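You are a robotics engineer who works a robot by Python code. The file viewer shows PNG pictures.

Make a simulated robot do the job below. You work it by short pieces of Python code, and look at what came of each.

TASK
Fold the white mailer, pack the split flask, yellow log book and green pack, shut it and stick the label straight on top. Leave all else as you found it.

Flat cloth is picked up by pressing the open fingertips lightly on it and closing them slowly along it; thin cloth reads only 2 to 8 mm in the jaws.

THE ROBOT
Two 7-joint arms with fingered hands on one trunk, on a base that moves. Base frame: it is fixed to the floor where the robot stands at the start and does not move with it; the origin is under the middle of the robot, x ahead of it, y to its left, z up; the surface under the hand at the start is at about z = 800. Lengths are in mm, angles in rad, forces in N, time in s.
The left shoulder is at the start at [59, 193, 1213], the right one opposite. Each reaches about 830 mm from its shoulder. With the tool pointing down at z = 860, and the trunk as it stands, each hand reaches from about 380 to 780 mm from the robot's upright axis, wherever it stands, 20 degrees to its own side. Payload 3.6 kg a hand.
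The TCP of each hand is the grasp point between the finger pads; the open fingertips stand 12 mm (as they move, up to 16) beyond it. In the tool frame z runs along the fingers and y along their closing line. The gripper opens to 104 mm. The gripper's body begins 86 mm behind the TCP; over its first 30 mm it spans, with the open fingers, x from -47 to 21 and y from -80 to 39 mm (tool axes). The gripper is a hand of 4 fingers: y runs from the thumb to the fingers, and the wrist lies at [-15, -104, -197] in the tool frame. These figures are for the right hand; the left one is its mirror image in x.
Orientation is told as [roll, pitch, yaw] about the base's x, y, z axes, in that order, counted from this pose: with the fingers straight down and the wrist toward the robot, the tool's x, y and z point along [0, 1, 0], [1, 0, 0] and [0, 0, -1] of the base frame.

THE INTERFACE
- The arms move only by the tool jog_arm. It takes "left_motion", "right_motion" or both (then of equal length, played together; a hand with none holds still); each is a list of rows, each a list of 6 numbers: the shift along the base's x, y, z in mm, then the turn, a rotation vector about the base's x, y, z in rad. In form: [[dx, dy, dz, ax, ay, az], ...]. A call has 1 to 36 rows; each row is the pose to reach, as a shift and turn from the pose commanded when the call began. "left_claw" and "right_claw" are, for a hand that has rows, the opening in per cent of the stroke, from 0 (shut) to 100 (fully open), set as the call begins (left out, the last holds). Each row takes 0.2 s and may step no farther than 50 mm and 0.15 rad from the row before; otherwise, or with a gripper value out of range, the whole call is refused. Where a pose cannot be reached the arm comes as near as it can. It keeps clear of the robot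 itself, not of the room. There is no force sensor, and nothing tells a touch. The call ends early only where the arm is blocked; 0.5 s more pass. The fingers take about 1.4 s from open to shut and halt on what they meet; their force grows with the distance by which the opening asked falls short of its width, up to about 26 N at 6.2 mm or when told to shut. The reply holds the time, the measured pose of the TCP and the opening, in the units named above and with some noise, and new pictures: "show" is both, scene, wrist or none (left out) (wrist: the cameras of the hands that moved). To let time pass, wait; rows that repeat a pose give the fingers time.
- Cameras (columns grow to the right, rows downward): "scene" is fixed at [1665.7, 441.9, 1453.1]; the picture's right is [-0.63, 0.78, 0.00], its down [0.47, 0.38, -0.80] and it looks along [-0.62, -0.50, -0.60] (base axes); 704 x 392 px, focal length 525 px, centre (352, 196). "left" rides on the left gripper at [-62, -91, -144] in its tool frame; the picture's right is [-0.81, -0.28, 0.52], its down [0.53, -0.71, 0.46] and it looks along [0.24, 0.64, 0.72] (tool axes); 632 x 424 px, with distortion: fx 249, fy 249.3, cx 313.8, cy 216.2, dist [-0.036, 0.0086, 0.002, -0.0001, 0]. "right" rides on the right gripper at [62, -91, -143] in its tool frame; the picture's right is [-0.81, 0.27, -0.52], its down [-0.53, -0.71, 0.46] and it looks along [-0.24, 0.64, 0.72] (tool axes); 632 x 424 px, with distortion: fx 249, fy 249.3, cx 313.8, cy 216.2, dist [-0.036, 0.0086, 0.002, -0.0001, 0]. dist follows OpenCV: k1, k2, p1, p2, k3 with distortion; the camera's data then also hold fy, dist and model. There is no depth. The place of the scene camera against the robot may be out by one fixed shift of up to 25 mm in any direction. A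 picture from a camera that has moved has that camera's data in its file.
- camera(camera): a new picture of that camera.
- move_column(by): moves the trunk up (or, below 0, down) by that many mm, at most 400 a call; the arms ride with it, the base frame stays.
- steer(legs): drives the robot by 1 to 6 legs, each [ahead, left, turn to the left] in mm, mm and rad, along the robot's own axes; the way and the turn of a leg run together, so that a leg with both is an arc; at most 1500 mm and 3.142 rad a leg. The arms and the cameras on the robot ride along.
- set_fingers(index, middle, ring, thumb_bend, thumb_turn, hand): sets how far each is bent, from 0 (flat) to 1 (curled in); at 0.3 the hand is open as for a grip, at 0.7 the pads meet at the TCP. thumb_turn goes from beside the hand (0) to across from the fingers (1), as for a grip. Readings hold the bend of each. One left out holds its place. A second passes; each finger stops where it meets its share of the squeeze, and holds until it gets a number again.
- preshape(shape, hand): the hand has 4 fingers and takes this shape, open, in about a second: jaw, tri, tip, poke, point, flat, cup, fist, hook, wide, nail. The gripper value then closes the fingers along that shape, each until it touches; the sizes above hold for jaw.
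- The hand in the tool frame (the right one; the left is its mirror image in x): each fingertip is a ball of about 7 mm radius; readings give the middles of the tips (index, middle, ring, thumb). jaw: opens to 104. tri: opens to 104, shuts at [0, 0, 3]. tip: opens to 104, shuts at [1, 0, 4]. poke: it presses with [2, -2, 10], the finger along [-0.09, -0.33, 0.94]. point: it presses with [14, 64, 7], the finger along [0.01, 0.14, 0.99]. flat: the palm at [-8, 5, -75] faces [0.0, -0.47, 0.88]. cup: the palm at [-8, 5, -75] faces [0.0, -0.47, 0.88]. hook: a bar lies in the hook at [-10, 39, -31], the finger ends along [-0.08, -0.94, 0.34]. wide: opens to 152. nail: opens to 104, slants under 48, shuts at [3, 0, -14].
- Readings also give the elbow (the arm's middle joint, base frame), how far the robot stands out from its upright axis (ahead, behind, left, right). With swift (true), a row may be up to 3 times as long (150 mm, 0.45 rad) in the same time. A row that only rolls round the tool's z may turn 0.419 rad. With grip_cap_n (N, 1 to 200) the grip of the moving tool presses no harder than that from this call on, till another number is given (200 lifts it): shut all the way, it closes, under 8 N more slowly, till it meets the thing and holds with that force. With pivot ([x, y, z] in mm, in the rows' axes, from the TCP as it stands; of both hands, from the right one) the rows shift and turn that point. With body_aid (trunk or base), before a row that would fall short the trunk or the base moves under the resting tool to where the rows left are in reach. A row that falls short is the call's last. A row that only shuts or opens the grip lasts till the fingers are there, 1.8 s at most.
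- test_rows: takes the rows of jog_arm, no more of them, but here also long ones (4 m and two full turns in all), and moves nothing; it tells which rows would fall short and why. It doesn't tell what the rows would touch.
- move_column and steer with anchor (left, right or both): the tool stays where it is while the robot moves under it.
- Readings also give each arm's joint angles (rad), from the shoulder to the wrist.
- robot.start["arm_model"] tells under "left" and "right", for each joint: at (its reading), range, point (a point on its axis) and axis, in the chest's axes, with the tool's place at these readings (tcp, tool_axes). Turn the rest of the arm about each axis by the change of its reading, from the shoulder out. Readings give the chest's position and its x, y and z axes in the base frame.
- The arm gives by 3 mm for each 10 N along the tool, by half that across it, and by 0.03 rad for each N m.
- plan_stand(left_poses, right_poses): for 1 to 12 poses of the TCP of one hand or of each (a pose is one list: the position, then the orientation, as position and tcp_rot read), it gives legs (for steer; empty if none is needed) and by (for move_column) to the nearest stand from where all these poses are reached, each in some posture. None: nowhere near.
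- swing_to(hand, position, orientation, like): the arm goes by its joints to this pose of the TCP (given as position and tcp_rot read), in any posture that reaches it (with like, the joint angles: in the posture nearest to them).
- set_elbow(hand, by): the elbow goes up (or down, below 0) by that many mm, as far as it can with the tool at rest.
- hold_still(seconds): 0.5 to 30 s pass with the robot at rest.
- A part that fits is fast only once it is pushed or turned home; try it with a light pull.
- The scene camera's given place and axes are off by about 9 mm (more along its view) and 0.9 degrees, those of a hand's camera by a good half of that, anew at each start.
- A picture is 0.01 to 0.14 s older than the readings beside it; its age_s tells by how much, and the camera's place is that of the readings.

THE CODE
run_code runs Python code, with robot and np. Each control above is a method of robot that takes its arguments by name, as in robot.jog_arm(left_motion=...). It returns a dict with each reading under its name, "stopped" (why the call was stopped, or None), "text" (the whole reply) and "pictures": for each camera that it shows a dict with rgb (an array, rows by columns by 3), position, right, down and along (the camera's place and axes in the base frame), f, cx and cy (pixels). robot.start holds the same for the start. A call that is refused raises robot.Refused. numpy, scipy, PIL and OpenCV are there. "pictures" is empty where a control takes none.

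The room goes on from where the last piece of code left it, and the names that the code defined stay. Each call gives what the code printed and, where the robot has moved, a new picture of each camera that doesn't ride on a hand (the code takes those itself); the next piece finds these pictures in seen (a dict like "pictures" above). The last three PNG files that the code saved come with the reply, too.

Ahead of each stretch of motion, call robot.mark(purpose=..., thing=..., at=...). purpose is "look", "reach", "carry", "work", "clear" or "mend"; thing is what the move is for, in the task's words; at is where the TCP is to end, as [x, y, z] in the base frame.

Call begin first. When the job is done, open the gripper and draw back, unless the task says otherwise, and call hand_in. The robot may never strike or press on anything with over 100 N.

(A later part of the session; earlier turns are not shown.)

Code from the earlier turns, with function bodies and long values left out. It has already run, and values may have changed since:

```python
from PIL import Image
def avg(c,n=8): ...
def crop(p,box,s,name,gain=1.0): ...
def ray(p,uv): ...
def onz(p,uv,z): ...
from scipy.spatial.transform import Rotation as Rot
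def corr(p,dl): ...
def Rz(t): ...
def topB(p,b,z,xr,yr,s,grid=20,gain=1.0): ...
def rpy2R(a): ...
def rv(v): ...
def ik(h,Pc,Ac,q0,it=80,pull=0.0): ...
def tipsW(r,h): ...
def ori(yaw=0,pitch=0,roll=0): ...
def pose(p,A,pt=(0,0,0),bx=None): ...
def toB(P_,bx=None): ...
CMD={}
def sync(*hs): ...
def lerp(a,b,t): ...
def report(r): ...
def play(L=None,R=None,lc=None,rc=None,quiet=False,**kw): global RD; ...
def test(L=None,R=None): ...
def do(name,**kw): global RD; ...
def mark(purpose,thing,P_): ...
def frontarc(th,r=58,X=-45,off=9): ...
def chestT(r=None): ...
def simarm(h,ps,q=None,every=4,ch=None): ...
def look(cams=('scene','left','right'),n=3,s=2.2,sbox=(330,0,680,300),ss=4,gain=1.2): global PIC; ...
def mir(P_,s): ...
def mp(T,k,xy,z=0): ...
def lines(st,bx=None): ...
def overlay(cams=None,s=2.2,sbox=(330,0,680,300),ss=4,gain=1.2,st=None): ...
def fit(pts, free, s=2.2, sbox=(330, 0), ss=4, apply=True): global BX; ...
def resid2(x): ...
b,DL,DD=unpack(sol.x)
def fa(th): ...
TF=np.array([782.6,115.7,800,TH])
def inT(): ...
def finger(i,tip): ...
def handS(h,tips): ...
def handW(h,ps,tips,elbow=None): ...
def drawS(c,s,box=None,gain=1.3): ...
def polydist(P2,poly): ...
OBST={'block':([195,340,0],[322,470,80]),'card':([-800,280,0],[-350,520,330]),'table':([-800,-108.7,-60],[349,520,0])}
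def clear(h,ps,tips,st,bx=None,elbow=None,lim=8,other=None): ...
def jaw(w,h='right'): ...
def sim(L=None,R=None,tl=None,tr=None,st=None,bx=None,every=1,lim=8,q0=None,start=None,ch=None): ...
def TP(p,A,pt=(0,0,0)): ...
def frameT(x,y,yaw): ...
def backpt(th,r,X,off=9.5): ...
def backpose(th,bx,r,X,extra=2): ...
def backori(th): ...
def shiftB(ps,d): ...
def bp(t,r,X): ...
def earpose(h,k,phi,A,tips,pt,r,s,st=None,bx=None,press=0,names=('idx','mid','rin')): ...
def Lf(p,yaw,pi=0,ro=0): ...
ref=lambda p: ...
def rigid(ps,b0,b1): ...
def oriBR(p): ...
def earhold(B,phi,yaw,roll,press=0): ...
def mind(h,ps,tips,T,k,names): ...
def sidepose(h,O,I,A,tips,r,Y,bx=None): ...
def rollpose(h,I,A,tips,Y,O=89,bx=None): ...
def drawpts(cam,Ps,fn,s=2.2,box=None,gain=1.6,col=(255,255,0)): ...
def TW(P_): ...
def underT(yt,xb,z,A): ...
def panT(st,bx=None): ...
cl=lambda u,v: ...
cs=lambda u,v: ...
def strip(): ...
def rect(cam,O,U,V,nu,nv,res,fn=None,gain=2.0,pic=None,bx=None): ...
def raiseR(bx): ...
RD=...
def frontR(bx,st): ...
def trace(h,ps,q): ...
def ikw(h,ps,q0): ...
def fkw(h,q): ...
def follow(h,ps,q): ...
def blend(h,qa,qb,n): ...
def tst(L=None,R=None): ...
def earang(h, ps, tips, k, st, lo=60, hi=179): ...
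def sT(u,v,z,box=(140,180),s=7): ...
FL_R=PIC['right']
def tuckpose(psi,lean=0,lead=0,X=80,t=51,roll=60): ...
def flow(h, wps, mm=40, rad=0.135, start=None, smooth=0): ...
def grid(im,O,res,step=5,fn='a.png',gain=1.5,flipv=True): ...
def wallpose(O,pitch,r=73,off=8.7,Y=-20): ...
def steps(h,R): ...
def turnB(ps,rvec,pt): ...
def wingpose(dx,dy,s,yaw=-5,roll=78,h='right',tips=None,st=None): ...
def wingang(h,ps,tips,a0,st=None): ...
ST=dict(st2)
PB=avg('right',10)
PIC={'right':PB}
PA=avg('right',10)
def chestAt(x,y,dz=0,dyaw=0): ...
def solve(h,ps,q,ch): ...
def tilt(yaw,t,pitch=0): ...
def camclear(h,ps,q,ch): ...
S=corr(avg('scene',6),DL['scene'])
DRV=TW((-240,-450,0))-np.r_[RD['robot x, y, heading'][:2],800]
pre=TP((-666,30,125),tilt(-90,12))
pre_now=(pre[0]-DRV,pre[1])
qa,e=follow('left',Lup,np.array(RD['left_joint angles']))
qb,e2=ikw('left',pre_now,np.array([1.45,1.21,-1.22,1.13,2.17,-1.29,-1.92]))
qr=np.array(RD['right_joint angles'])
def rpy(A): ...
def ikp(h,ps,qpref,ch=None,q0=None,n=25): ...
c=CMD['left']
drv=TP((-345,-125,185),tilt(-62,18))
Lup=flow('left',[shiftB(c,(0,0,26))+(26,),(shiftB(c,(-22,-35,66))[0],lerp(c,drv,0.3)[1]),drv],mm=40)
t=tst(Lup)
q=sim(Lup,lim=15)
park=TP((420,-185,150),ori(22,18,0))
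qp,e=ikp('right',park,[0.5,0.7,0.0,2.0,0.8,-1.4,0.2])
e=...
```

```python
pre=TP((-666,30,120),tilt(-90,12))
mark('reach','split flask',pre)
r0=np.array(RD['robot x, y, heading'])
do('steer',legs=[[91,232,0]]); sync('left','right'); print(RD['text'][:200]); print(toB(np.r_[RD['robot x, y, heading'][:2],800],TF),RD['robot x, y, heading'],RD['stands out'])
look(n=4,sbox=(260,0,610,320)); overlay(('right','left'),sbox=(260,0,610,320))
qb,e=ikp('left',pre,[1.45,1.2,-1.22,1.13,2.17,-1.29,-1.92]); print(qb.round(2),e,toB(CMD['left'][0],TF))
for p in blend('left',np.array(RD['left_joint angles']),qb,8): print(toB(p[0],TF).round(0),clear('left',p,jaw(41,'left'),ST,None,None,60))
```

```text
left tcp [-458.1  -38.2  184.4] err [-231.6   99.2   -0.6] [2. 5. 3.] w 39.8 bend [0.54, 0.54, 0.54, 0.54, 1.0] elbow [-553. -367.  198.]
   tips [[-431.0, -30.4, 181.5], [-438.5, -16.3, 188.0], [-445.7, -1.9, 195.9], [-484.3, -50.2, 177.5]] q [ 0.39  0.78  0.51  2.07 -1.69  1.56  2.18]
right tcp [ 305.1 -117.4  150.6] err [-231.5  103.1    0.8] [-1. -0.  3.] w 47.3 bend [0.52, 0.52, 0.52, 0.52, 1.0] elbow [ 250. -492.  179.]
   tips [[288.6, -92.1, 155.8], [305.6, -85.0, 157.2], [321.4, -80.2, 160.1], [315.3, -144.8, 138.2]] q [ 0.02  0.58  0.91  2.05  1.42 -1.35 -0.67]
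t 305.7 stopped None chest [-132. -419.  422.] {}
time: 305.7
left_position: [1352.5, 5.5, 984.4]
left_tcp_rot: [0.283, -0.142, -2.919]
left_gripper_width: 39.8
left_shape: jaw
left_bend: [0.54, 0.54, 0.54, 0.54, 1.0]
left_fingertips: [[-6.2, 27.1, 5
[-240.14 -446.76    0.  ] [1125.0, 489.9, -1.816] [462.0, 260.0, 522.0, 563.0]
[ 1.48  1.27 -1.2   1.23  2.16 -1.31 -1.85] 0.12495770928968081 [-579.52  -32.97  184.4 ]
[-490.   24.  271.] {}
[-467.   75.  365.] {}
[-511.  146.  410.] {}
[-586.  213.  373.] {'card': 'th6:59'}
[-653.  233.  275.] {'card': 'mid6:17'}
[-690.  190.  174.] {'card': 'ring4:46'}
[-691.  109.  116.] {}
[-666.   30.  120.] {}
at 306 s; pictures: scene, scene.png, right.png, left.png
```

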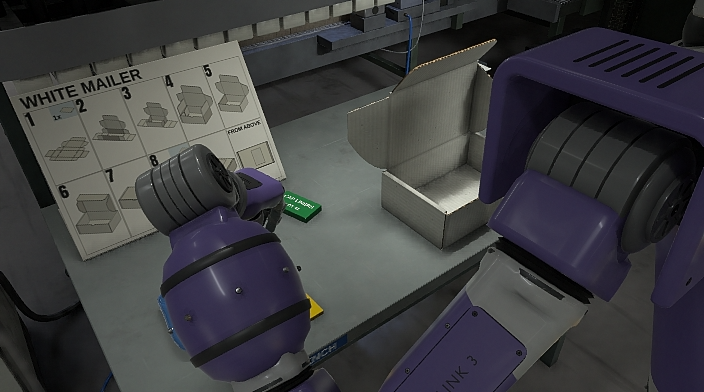

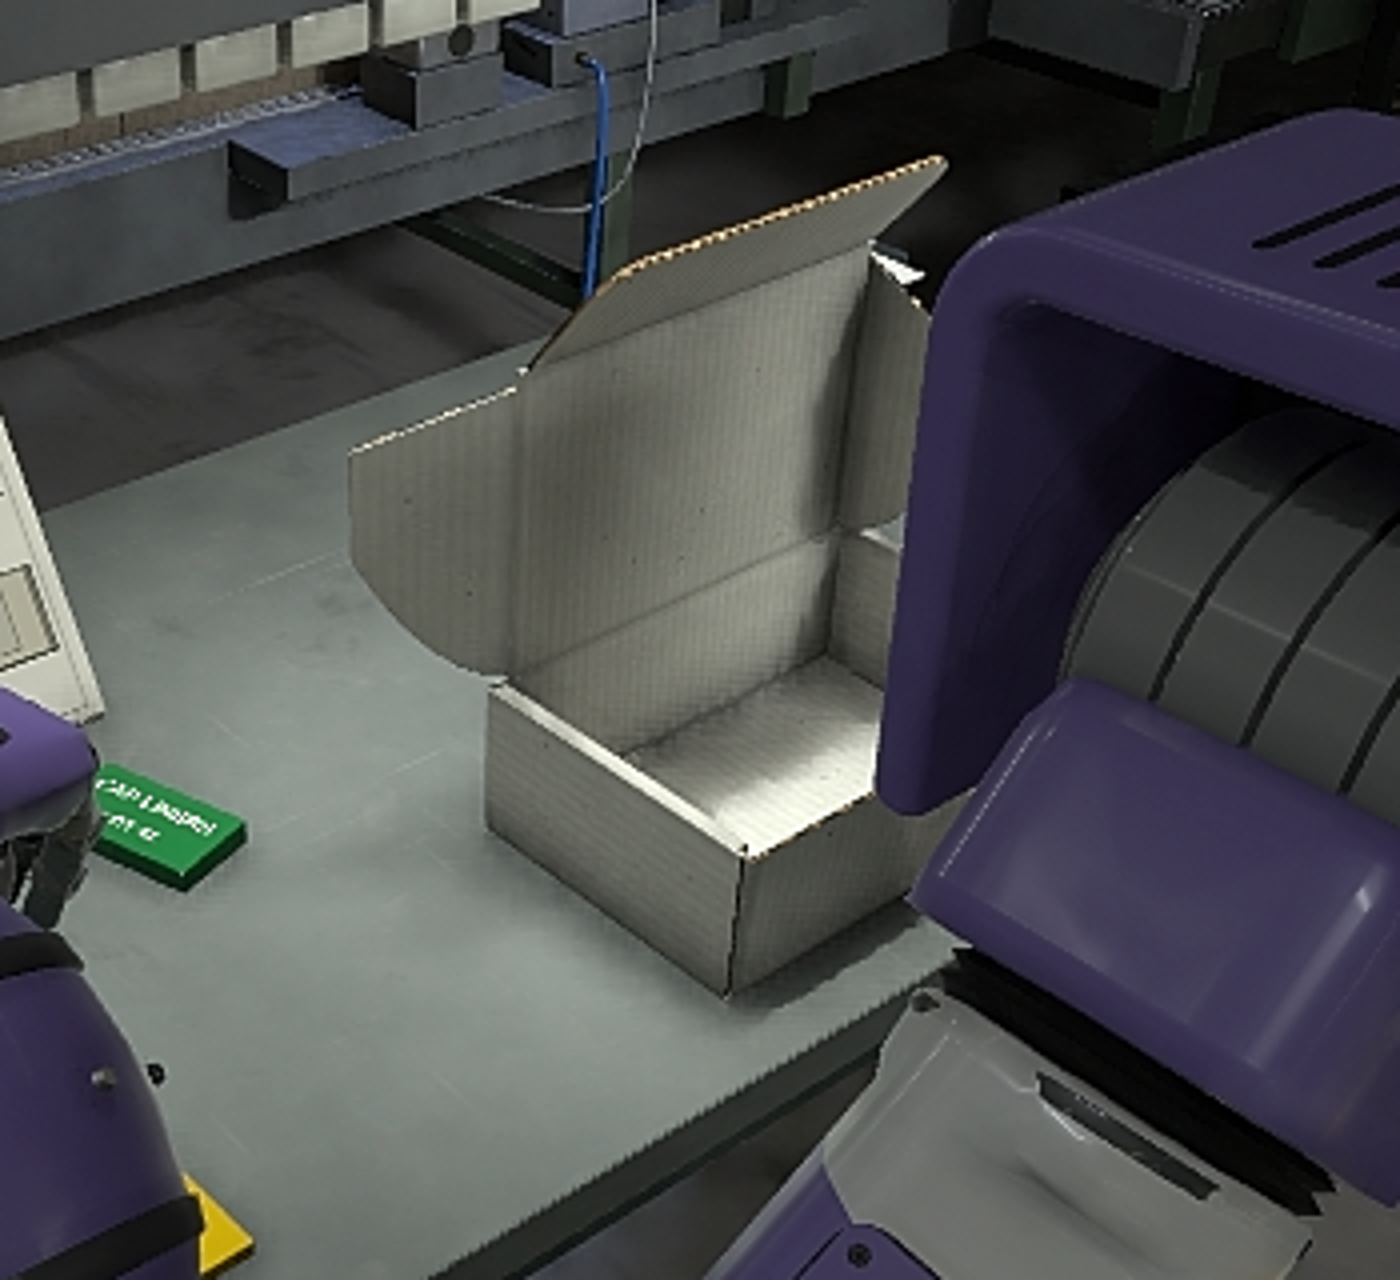

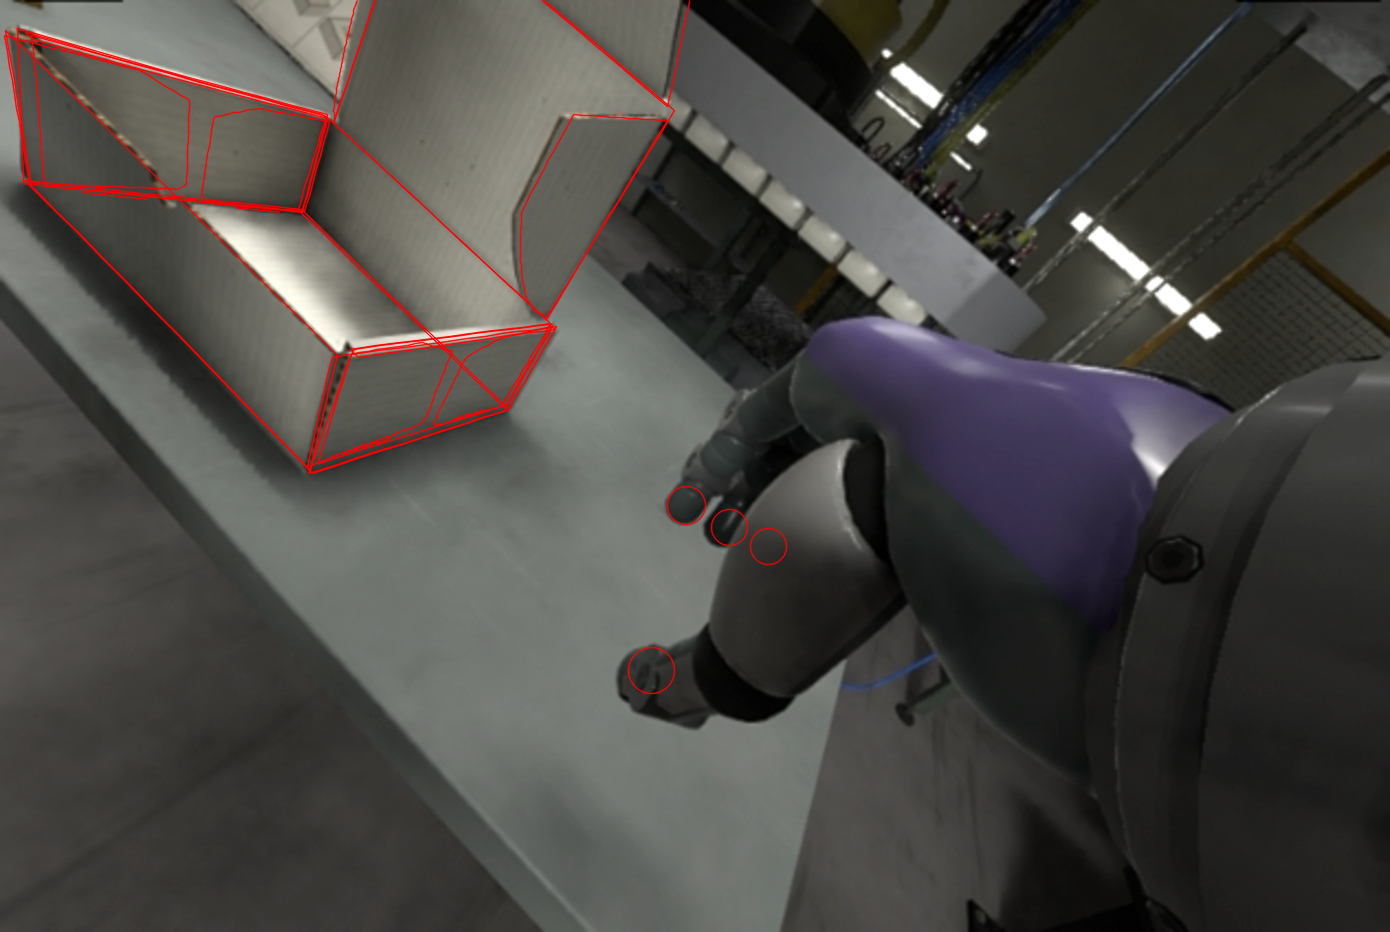

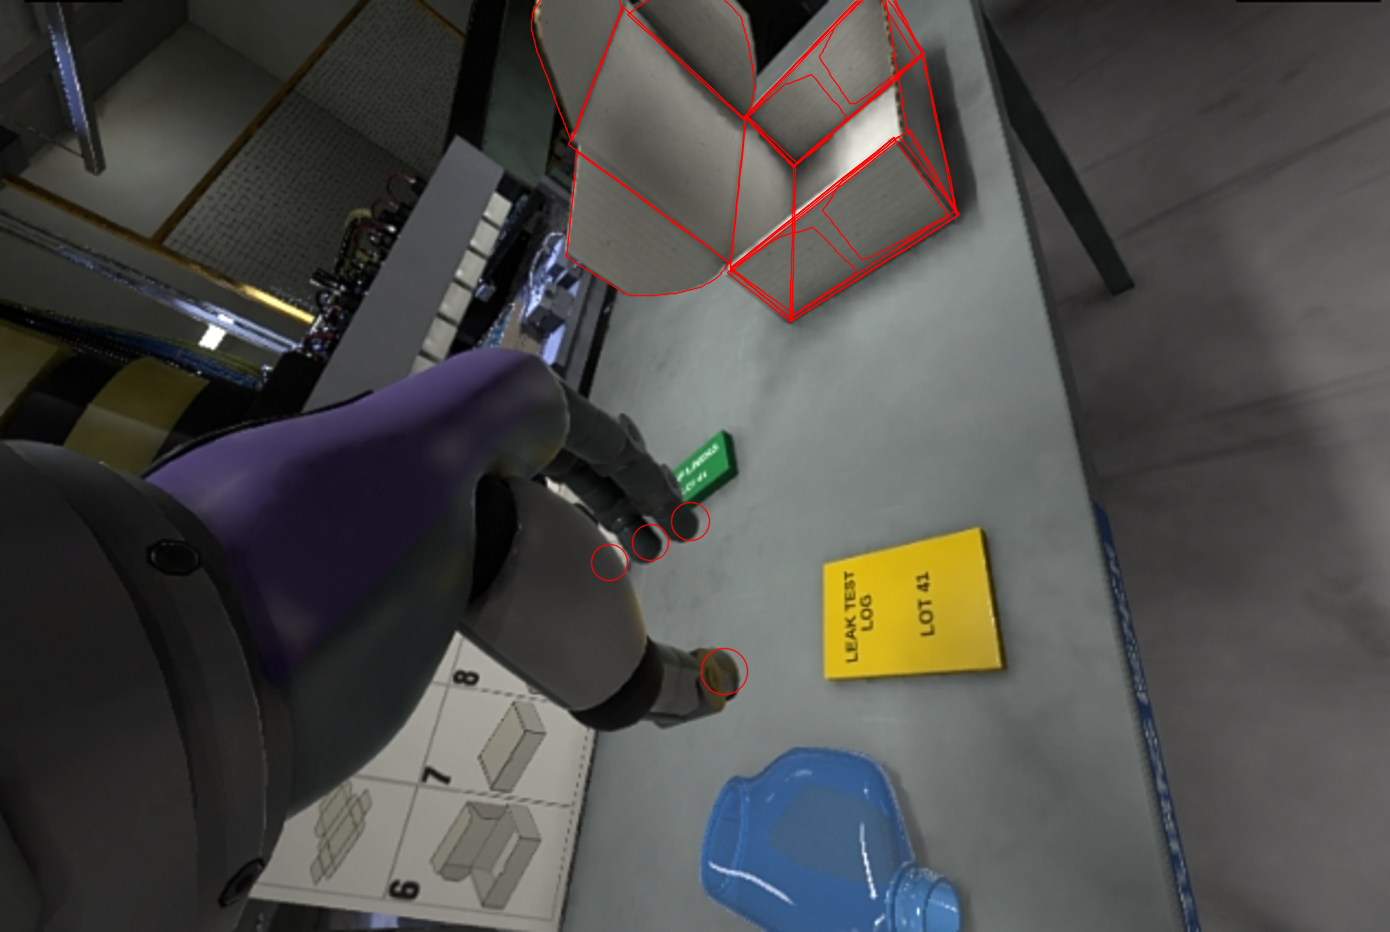

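```python
PIC['left']=avg('left',8); QL=corr(PIC['left'],DL['left']); IT1=PIC['left']
S0=corr(FLs,DL['scene']) if 'FLs' in globals() else S
d=ray(S,(237.5,41.5)); o=np.array(S['position']); dt=d@Rz(TF[3]); ot=toB(o,TF); print('card top',(ot+dt*(-351-ot[0])/dt[0]).round(0))
def lT(u,v,z): return toB(onz(QL,np.array([u,v])/2.2,800+z),TF).round(1).tolist()
print('book',[lT(u,v,6.3) for u,v in ((824,563),(979,528),(1001,668),(825,679))])
a=topB(QL,TF,18,(-740,-480),(-80,150),3.4,20,1.2); Image.fromarray(a).save('a.png')
# side view from the right hand earlier: flask top line
QF=corr(FL_R,DL['right'])
for nm,uv in (('mouth top',(420,210)),('mouth bot',(355,325)),('base top',(945,650)),('base bot',(850,810)),('belly top',(640,350))):
    d=ray(QF,np.array(uv)/14+(290,40))@Rz(TF[3]); o=toB(QF['position'],TF); print(nm,(o+d*(-676-o[0])/d[0]).round(1))
```

```text
card top [-351.  451.  262.]
book [[-501.7, 50.0, 6.3], [-499.1, -54.4, 6.3], [-573.0, -57.3, 6.3], [-576.9, 47.3, 6.3]]
mouth top [-676.   -27.8   35. ]
mouth bot [-676.   -26.8   10. ]
base top [-676.   112.3   32.6]
base bot [-676.   117.6   -5.5]
belly top [-676.    23.7   40.5]
at 306 s; pictures: a.png
```

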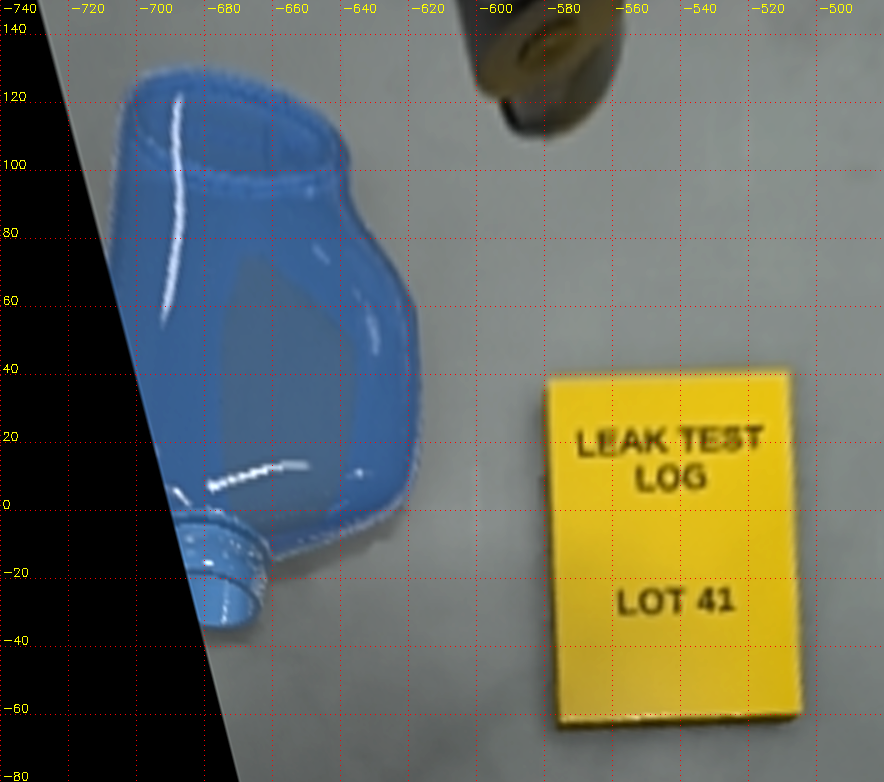

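```python
OBST['card']=([-800,305,0],[-350,520,270])
pre=TP((-664.5,14,118),tilt(-90,12))
qb,e=ikp('left',pre,[1.45,1.2,-1.22,1.13,2.17,-1.29,-1.92]); print(qb.round(2),e)
mark('reach','split flask',pre)
try:
    do('swing_to',hand='left',position=pre[0].tolist(),orientation=rpy(pre[1]).tolist(),like=qb.tolist()); sync('left'); print(toB(CMD['left'][0],TF))
except robot.Refused as e: print('refused',e)
look(('left',),n=6)
```

```text
[ 1.45  1.33 -1.21  1.31  2.18 -1.28 -1.84] 0.25547341453198485
left tcp [-541.6   11.3  117.2] err [-83.5  49.5 -67.2] [-104.  126. -472.] w 39.8 bend [0.54, 0.54, 0.54, 0.54, 1.0] elbow [-618. -294.  367.]
   tips [[-514.6, 5.5, 110.7], [-514.0, 22.0, 116.0], [-512.8, 38.5, 122.7], [-571.1, 12.1, 114.5]] q [ 1.4   1.33 -1.14  1.32  2.15 -1.29 -1.83]
right tcp [ 305.2 -117.3  150.4] err [ 0.1  0.1 -0.2] [0. 0. 0.] w 47.3 bend [0.52, 0.52, 0.52, 0.52, 1.0] elbow [ 248. -491.  178.]
   tips [[288.7, -92.0, 155.6], [305.7, -84.8, 157.0], [321.4, -80.1, 159.9], [315.3, -144.6, 138.0]] q [ 0.02  0.58  0.92  2.05  1.43 -1.35 -0.66]
t 311.3 stopped None chest [-133. -419.  421.] {}
[-664.52   13.91  117.2 ]
at 311 s; pictures: scene, left.png
```

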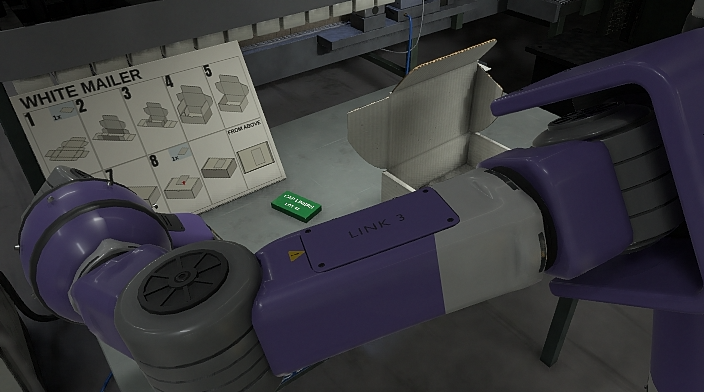

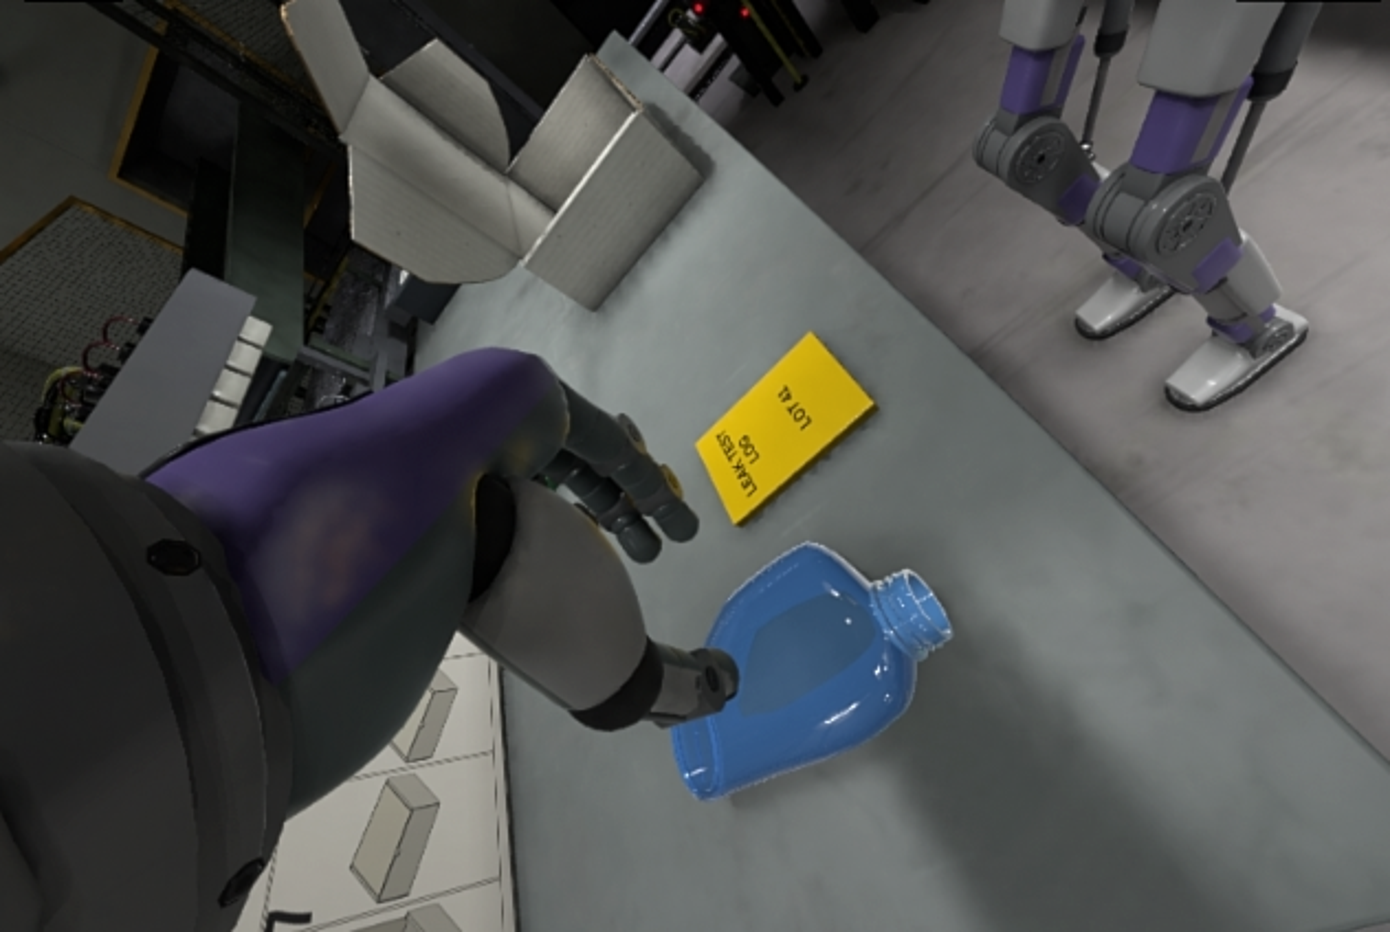

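```python
QL=corr(PIC['left'],DL['left']); IT2=PIC['left']
Image.fromarray(topB(QL,TF,19,(-740,-480),(-80,150),3.4,20,1.2)).save('a.png')
print('book',[lT(u,v,6.3) for u,v in ((695,441),(811,331),(876,402),(737,523))])
```

```text
book [[-499.1, 47.1, 6.3], [-497.9, -56.7, 6.3], [-571.2, -60.5, 6.3], [-574.9, 42.8, 6.3]]
at 311 s; pictures: a.png
```

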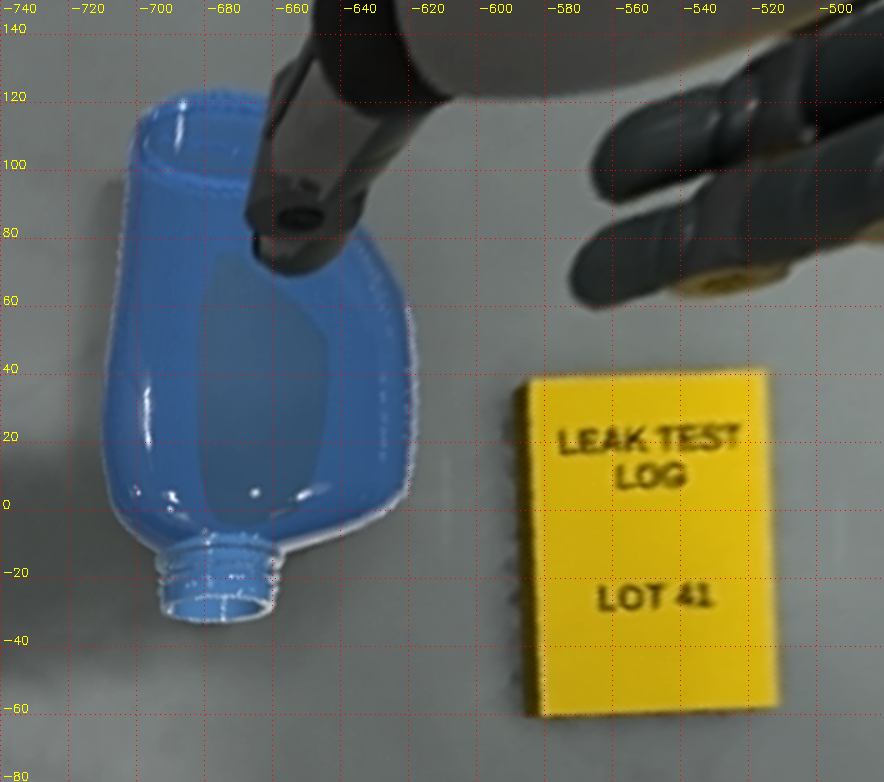

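```python
AF=tilt(-90,12); g=TP((-664,30,20),AF)
L=flow('left',[TP((-664,24,78),AF)+(22,),TP((-664,28,45),AF)+(20,),g+(14,)])
t=tst(L); print(len(L),t)
if t.startswith('every'):
    mark('reach','split flask',g)
    if play(L,lc=100):
        look(('left',),n=3); Image.open('left.png').save('a.png')
        play([CMD['left']],lc=0,grip_cap_n=8)
        look(('left',),n=3)
        print(toB(tipsW(RD,'left'),TF).round(1))
```

```text
6 every row is in reach
left tcp [-541.3   27.1   19.6] err [-0.7 -0.2 -0.4] [ 4. -6. -4.] w 97.7 bend [0.3, 0.3, 0.3, 0.35, 0.97] elbow [-590. -259.  316.]
   tips [[-482.4, 19.3, 15.5], [-481.8, 36.1, 18.0], [-479.8, 52.6, 25.5], [-600.5, 29.3, 17.9]] q [ 1.26  1.13 -1.13  1.04  2.16 -1.22 -2.04]
right tcp [ 305.2 -117.2  150.5] err [ 0.1  0.2 -0.1] [0. 0. 0.] w 47.3 bend [0.52, 0.52, 0.52, 0.52, 1.0] elbow [ 248. -491.  178.]
   tips [[288.7, -91.9, 155.7], [305.7, -84.7, 157.1], [321.4, -80.0, 160.0], [315.3, -144.5, 138.1]] q [ 0.02  0.58  0.92  2.05  1.43 -1.35 -0.66]
t 312.9 stopped None chest [-133. -419.  421.] {"left joints allow a turn about the tool's z of": [1.571, -1.047]}
left tcp [-541.4   28.2   20.5] err [-0.9  0.9  0.5] [ 4. -4. -4.] w 84.5 bend [0.34, 0.36, 0.38, 0.4, 0.98] elbow [-592. -263.  317.]
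   tips [[-487.5, 22.3, 14.9], [-490.3, 37.8, 19.3], [-492.2, 54.2, 26.5], [-591.1, 30.8, 18.1]] q [ 1.26  1.13 -1.13  1.04  2.16 -1.22 -2.04]
right tcp [ 305.2 -117.4  150.5] err [ 0.1  0.  -0.1] [0. 0. 0.] w 47.3 bend [0.52, 0.52, 0.52, 0.52, 1.0] elbow [ 248. -491.  178.]
   tips [[288.7, -92.1, 155.7], [305.7, -84.9, 157.1], [321.5, -80.2, 160.0], [315.4, -144.7, 138.1]] q [ 0.02  0.58  0.92  2.05  1.43 -1.35 -0.66]
t 315.6 stopped None chest [-133. -419.  421.] {"left joints allow a turn about the tool's z of": [1.571, -1.047]}
[[-610.8   26.6   14.9]
 [-614.    42.    19.3]
 [-616.5   58.4   26.5]
 [-714.6   31.9   18.1]]
at 316 s; pictures: scene, a.png, left.png
```

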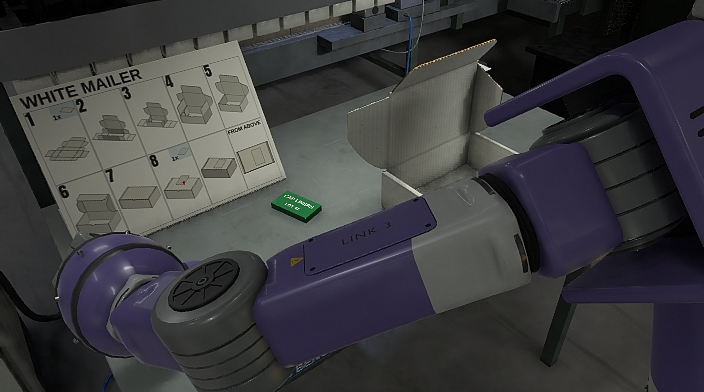

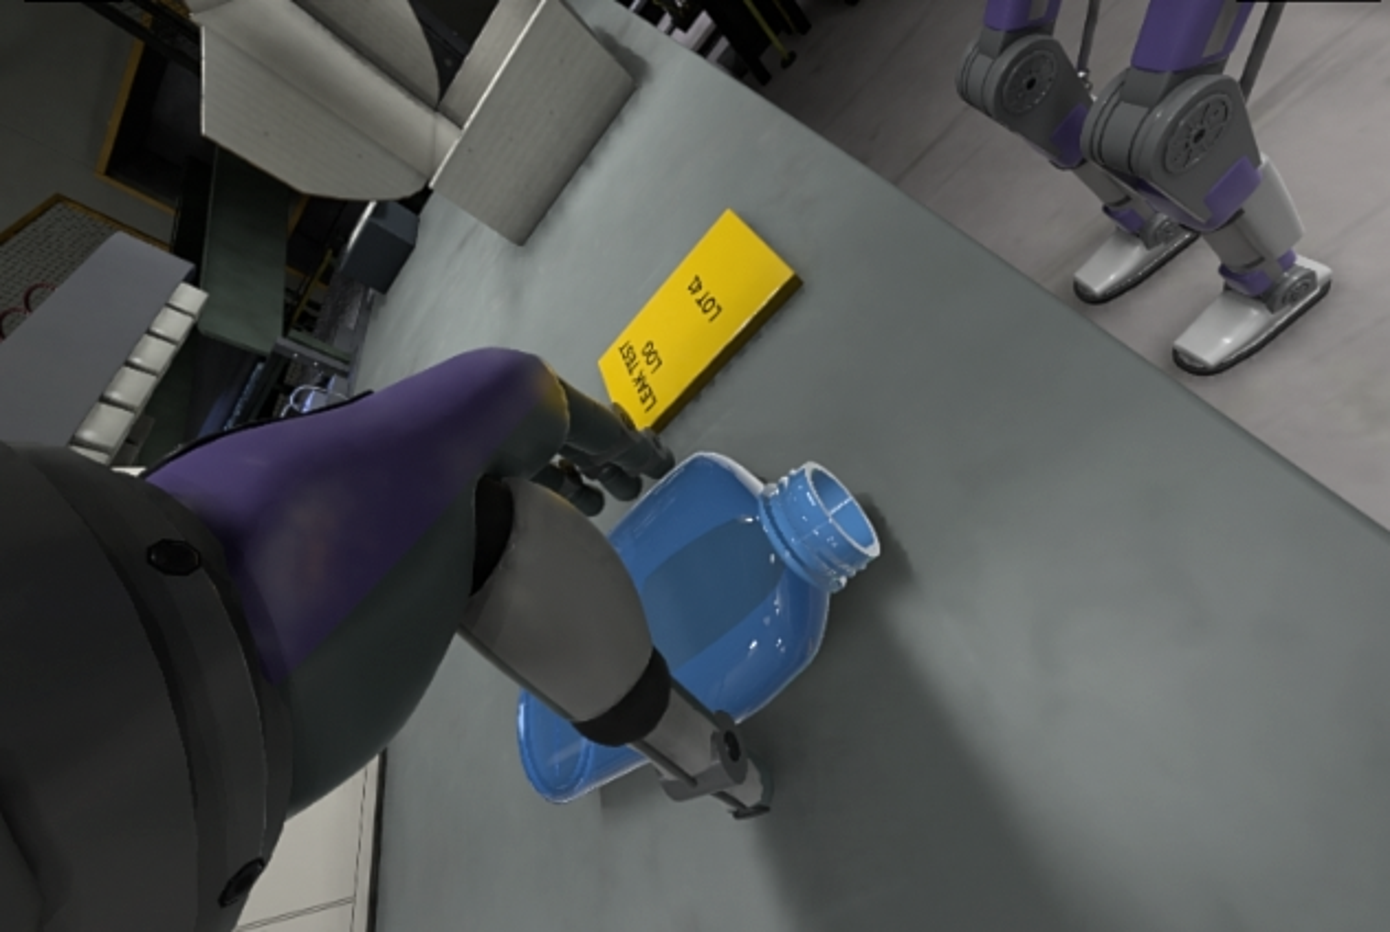

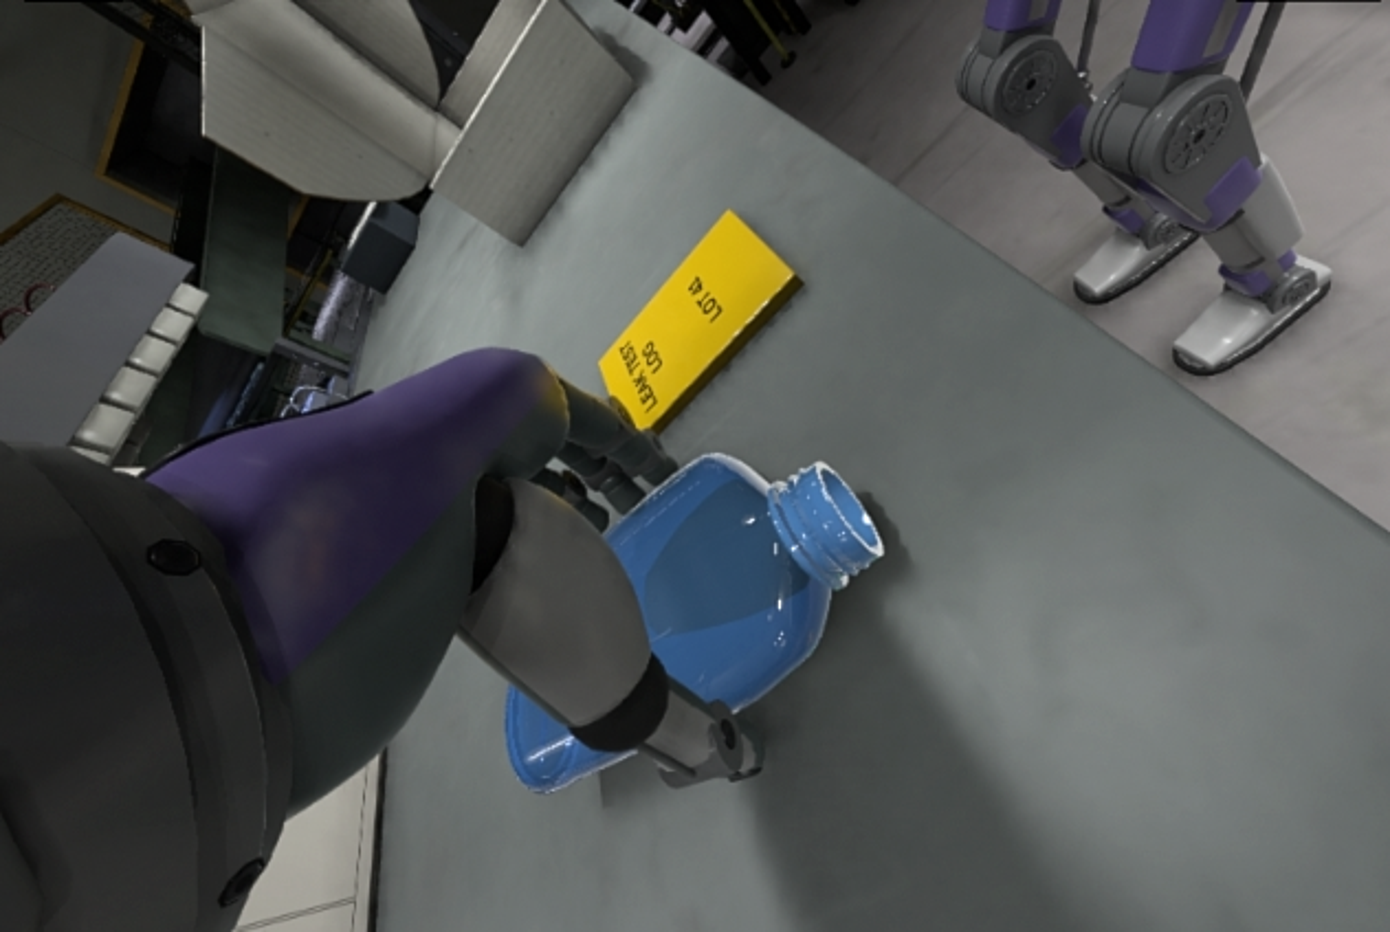

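```python
over=pose((-47,-14,120),AF)
L=flow('left',[TP((-663,29,32),AF)+(12,),TP((-640,22,66),AF)+(30,),TP((-560,5,100),AF),TP((-400,-12,122),AF),pose((-130,-24,124),AF),over+(30,)],mm=45)
t=tst(L); print(len(L),t,steps('left',L)); sim(L,lim=20,every=2)
if t.startswith('every'):
    mark('carry','split flask',pose((-47,-10,23),AF))
    play(L)
    look(n=4,sbox=(260,0,610,320)); overlay(('left','right'),sbox=(260,0,610,320))
```

```text
15 every row is in reach [42.15  0.01]
0  L q4=1.1 q6=-1.2 {table: idx6:18}
2  L q4=1.4 q6=-1.1 {}
4  L q4=1.7 q6=-1.0 {}
6  L q4=1.9 q6=-0.9 {}
8  L q4=2.0 q6=-0.9 {}
10  L q4=2.1 q6=-1.0 {}
12  L q4=2.0 q6=-1.0 {}
14  L q4=1.9 q6=-1.0 {}
left tcp [-45.1 -14.2 121.1] err [ 1.9 -0.2  1.1] [ 3. -0. -5.] w 0.2 bend [0.7, 0.71, 0.71, 0.69, 1.0] elbow [-425. -125.  293.]
   tips [[-41.5, -19.5, 115.7], [-40.9, -2.7, 119.1], [-40.9, 13.5, 126.9], [-55.3, -13.5, 118.4]] q [ 1.55  0.45 -1.36  1.86  1.14 -1.02 -0.26]
right tcp [ 305.3 -117.3  150.4] err [ 0.2  0.1 -0.2] [0. 0. 0.] w 47.3 bend [0.52, 0.52, 0.52, 0.52, 1.0] elbow [ 249. -490.  175.]
   tips [[288.8, -92.0, 155.6], [305.8, -84.8, 157.0], [321.5, -80.1, 159.9], [315.4, -144.6, 138.0]] q [ 0.02  0.58  0.91  2.05  1.42 -1.35 -0.67]
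t 319.1 stopped None chest [-132. -419.  421.] {"left joints allow a turn about the tool's z of": [2.967, -2.269]}
at 319 s; pictures: scene, scene.png, left.png, right.png
```

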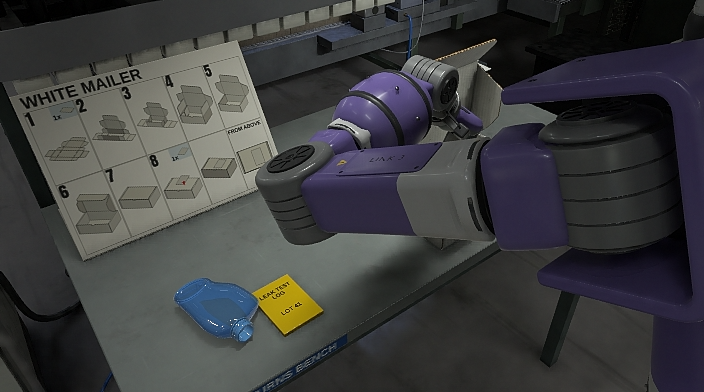

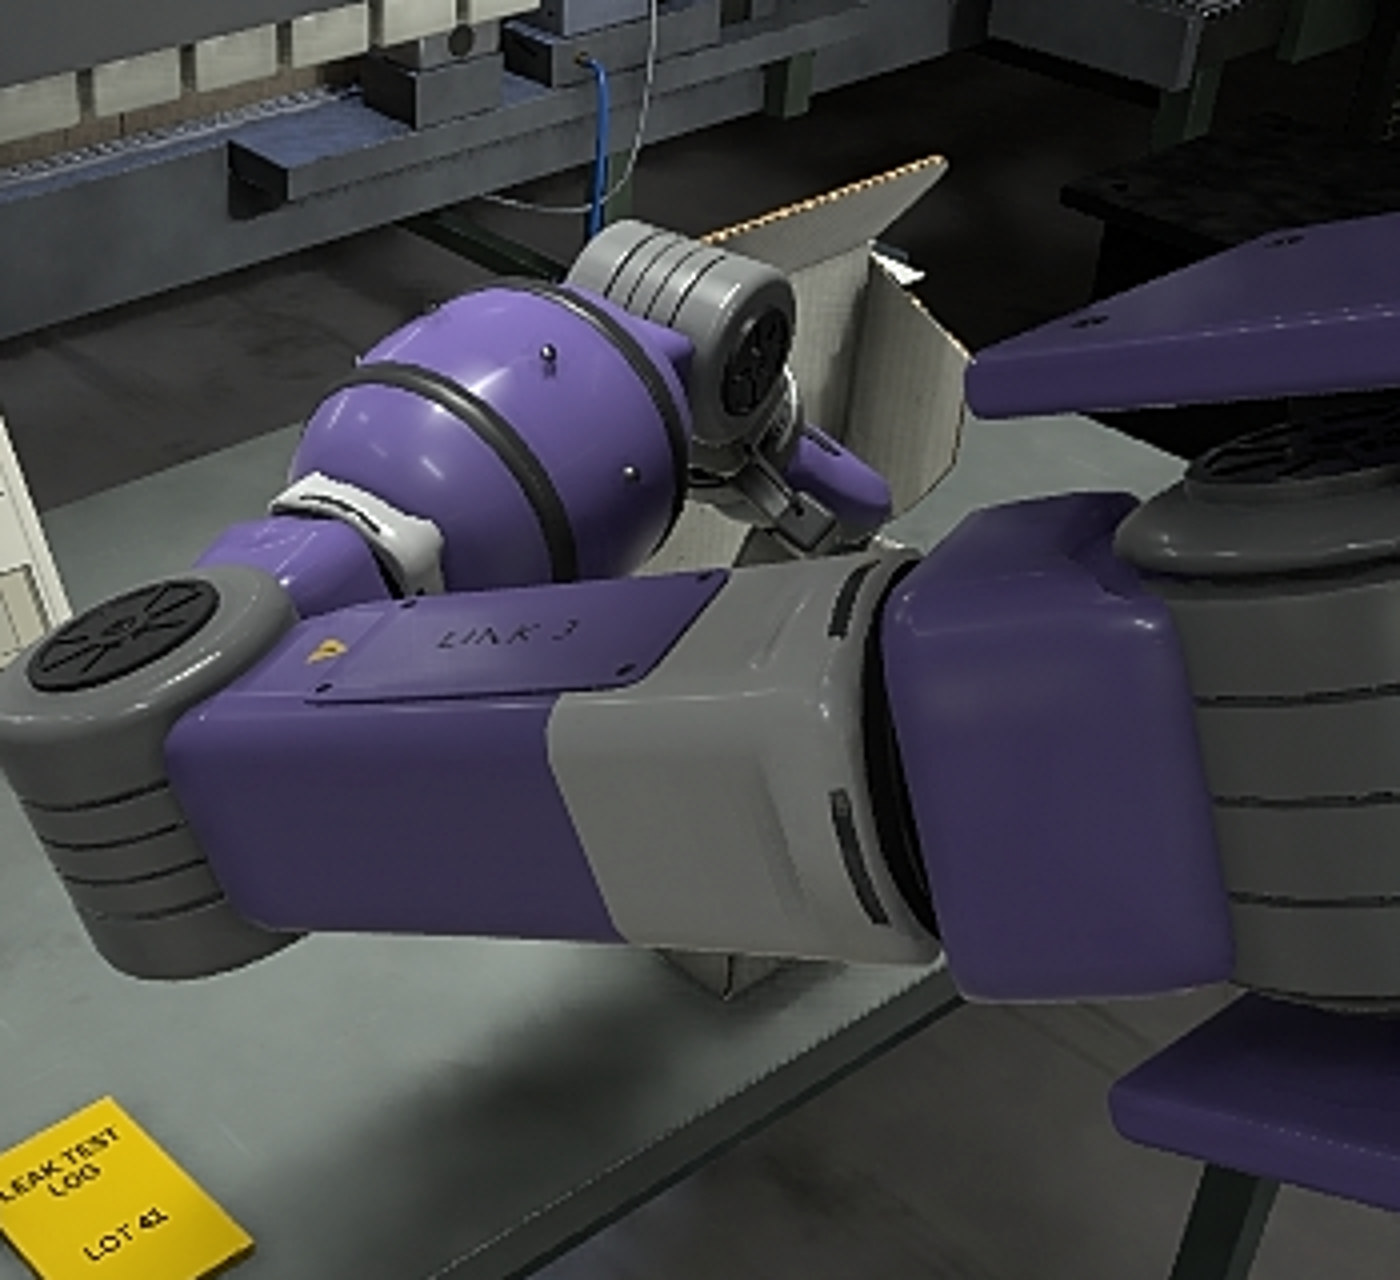

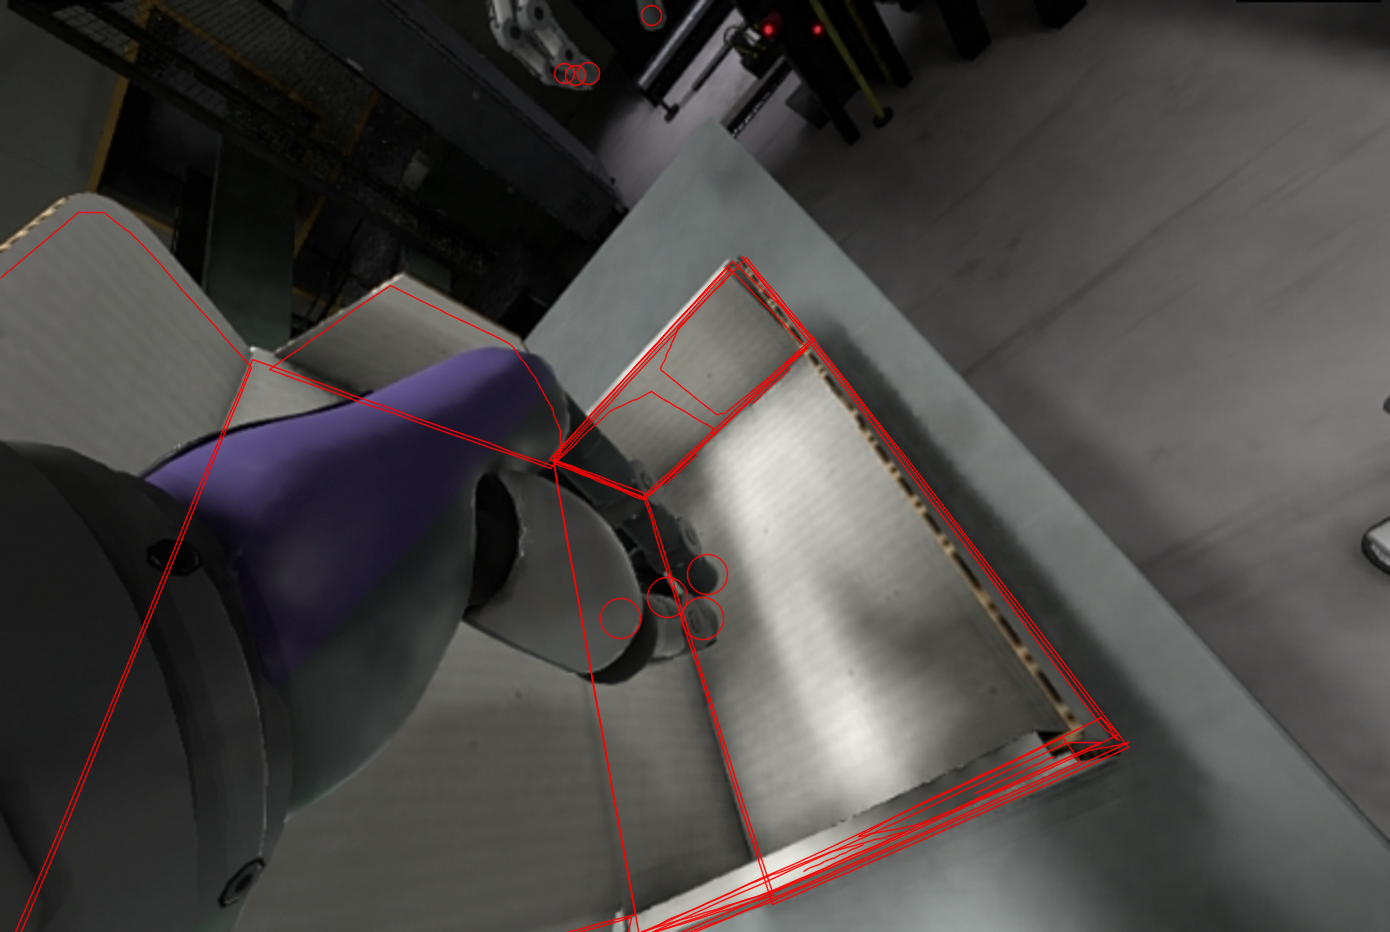

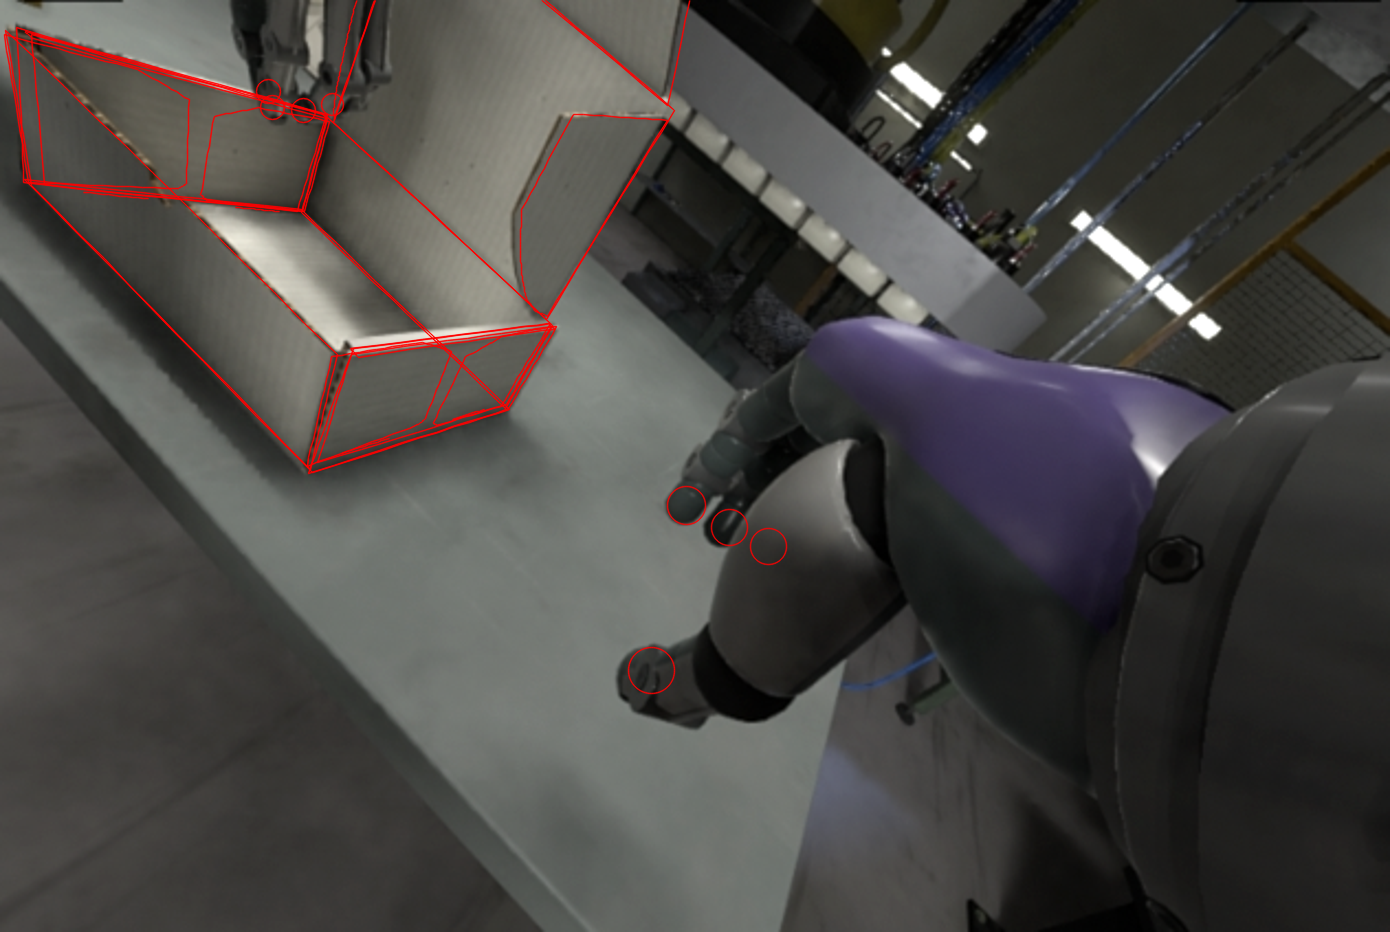

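```python
SP=avg('scene',16); S=corr(SP,DL['scene'])
crop(SP,(0,0,704,392),2,'a.png',1.1)
crop(SP,(130,240,330,380),7,'b.png',1.1)
Image.fromarray(topB(S,TF,19,(-720,-300),(-120,300),2.5,20,1.1)).save('c.png')
print(toB(S['position'],TF))
```

```text
[-792.46 -533.84  648.52]
at 319 s; pictures: a.png, b.png, c.png
```

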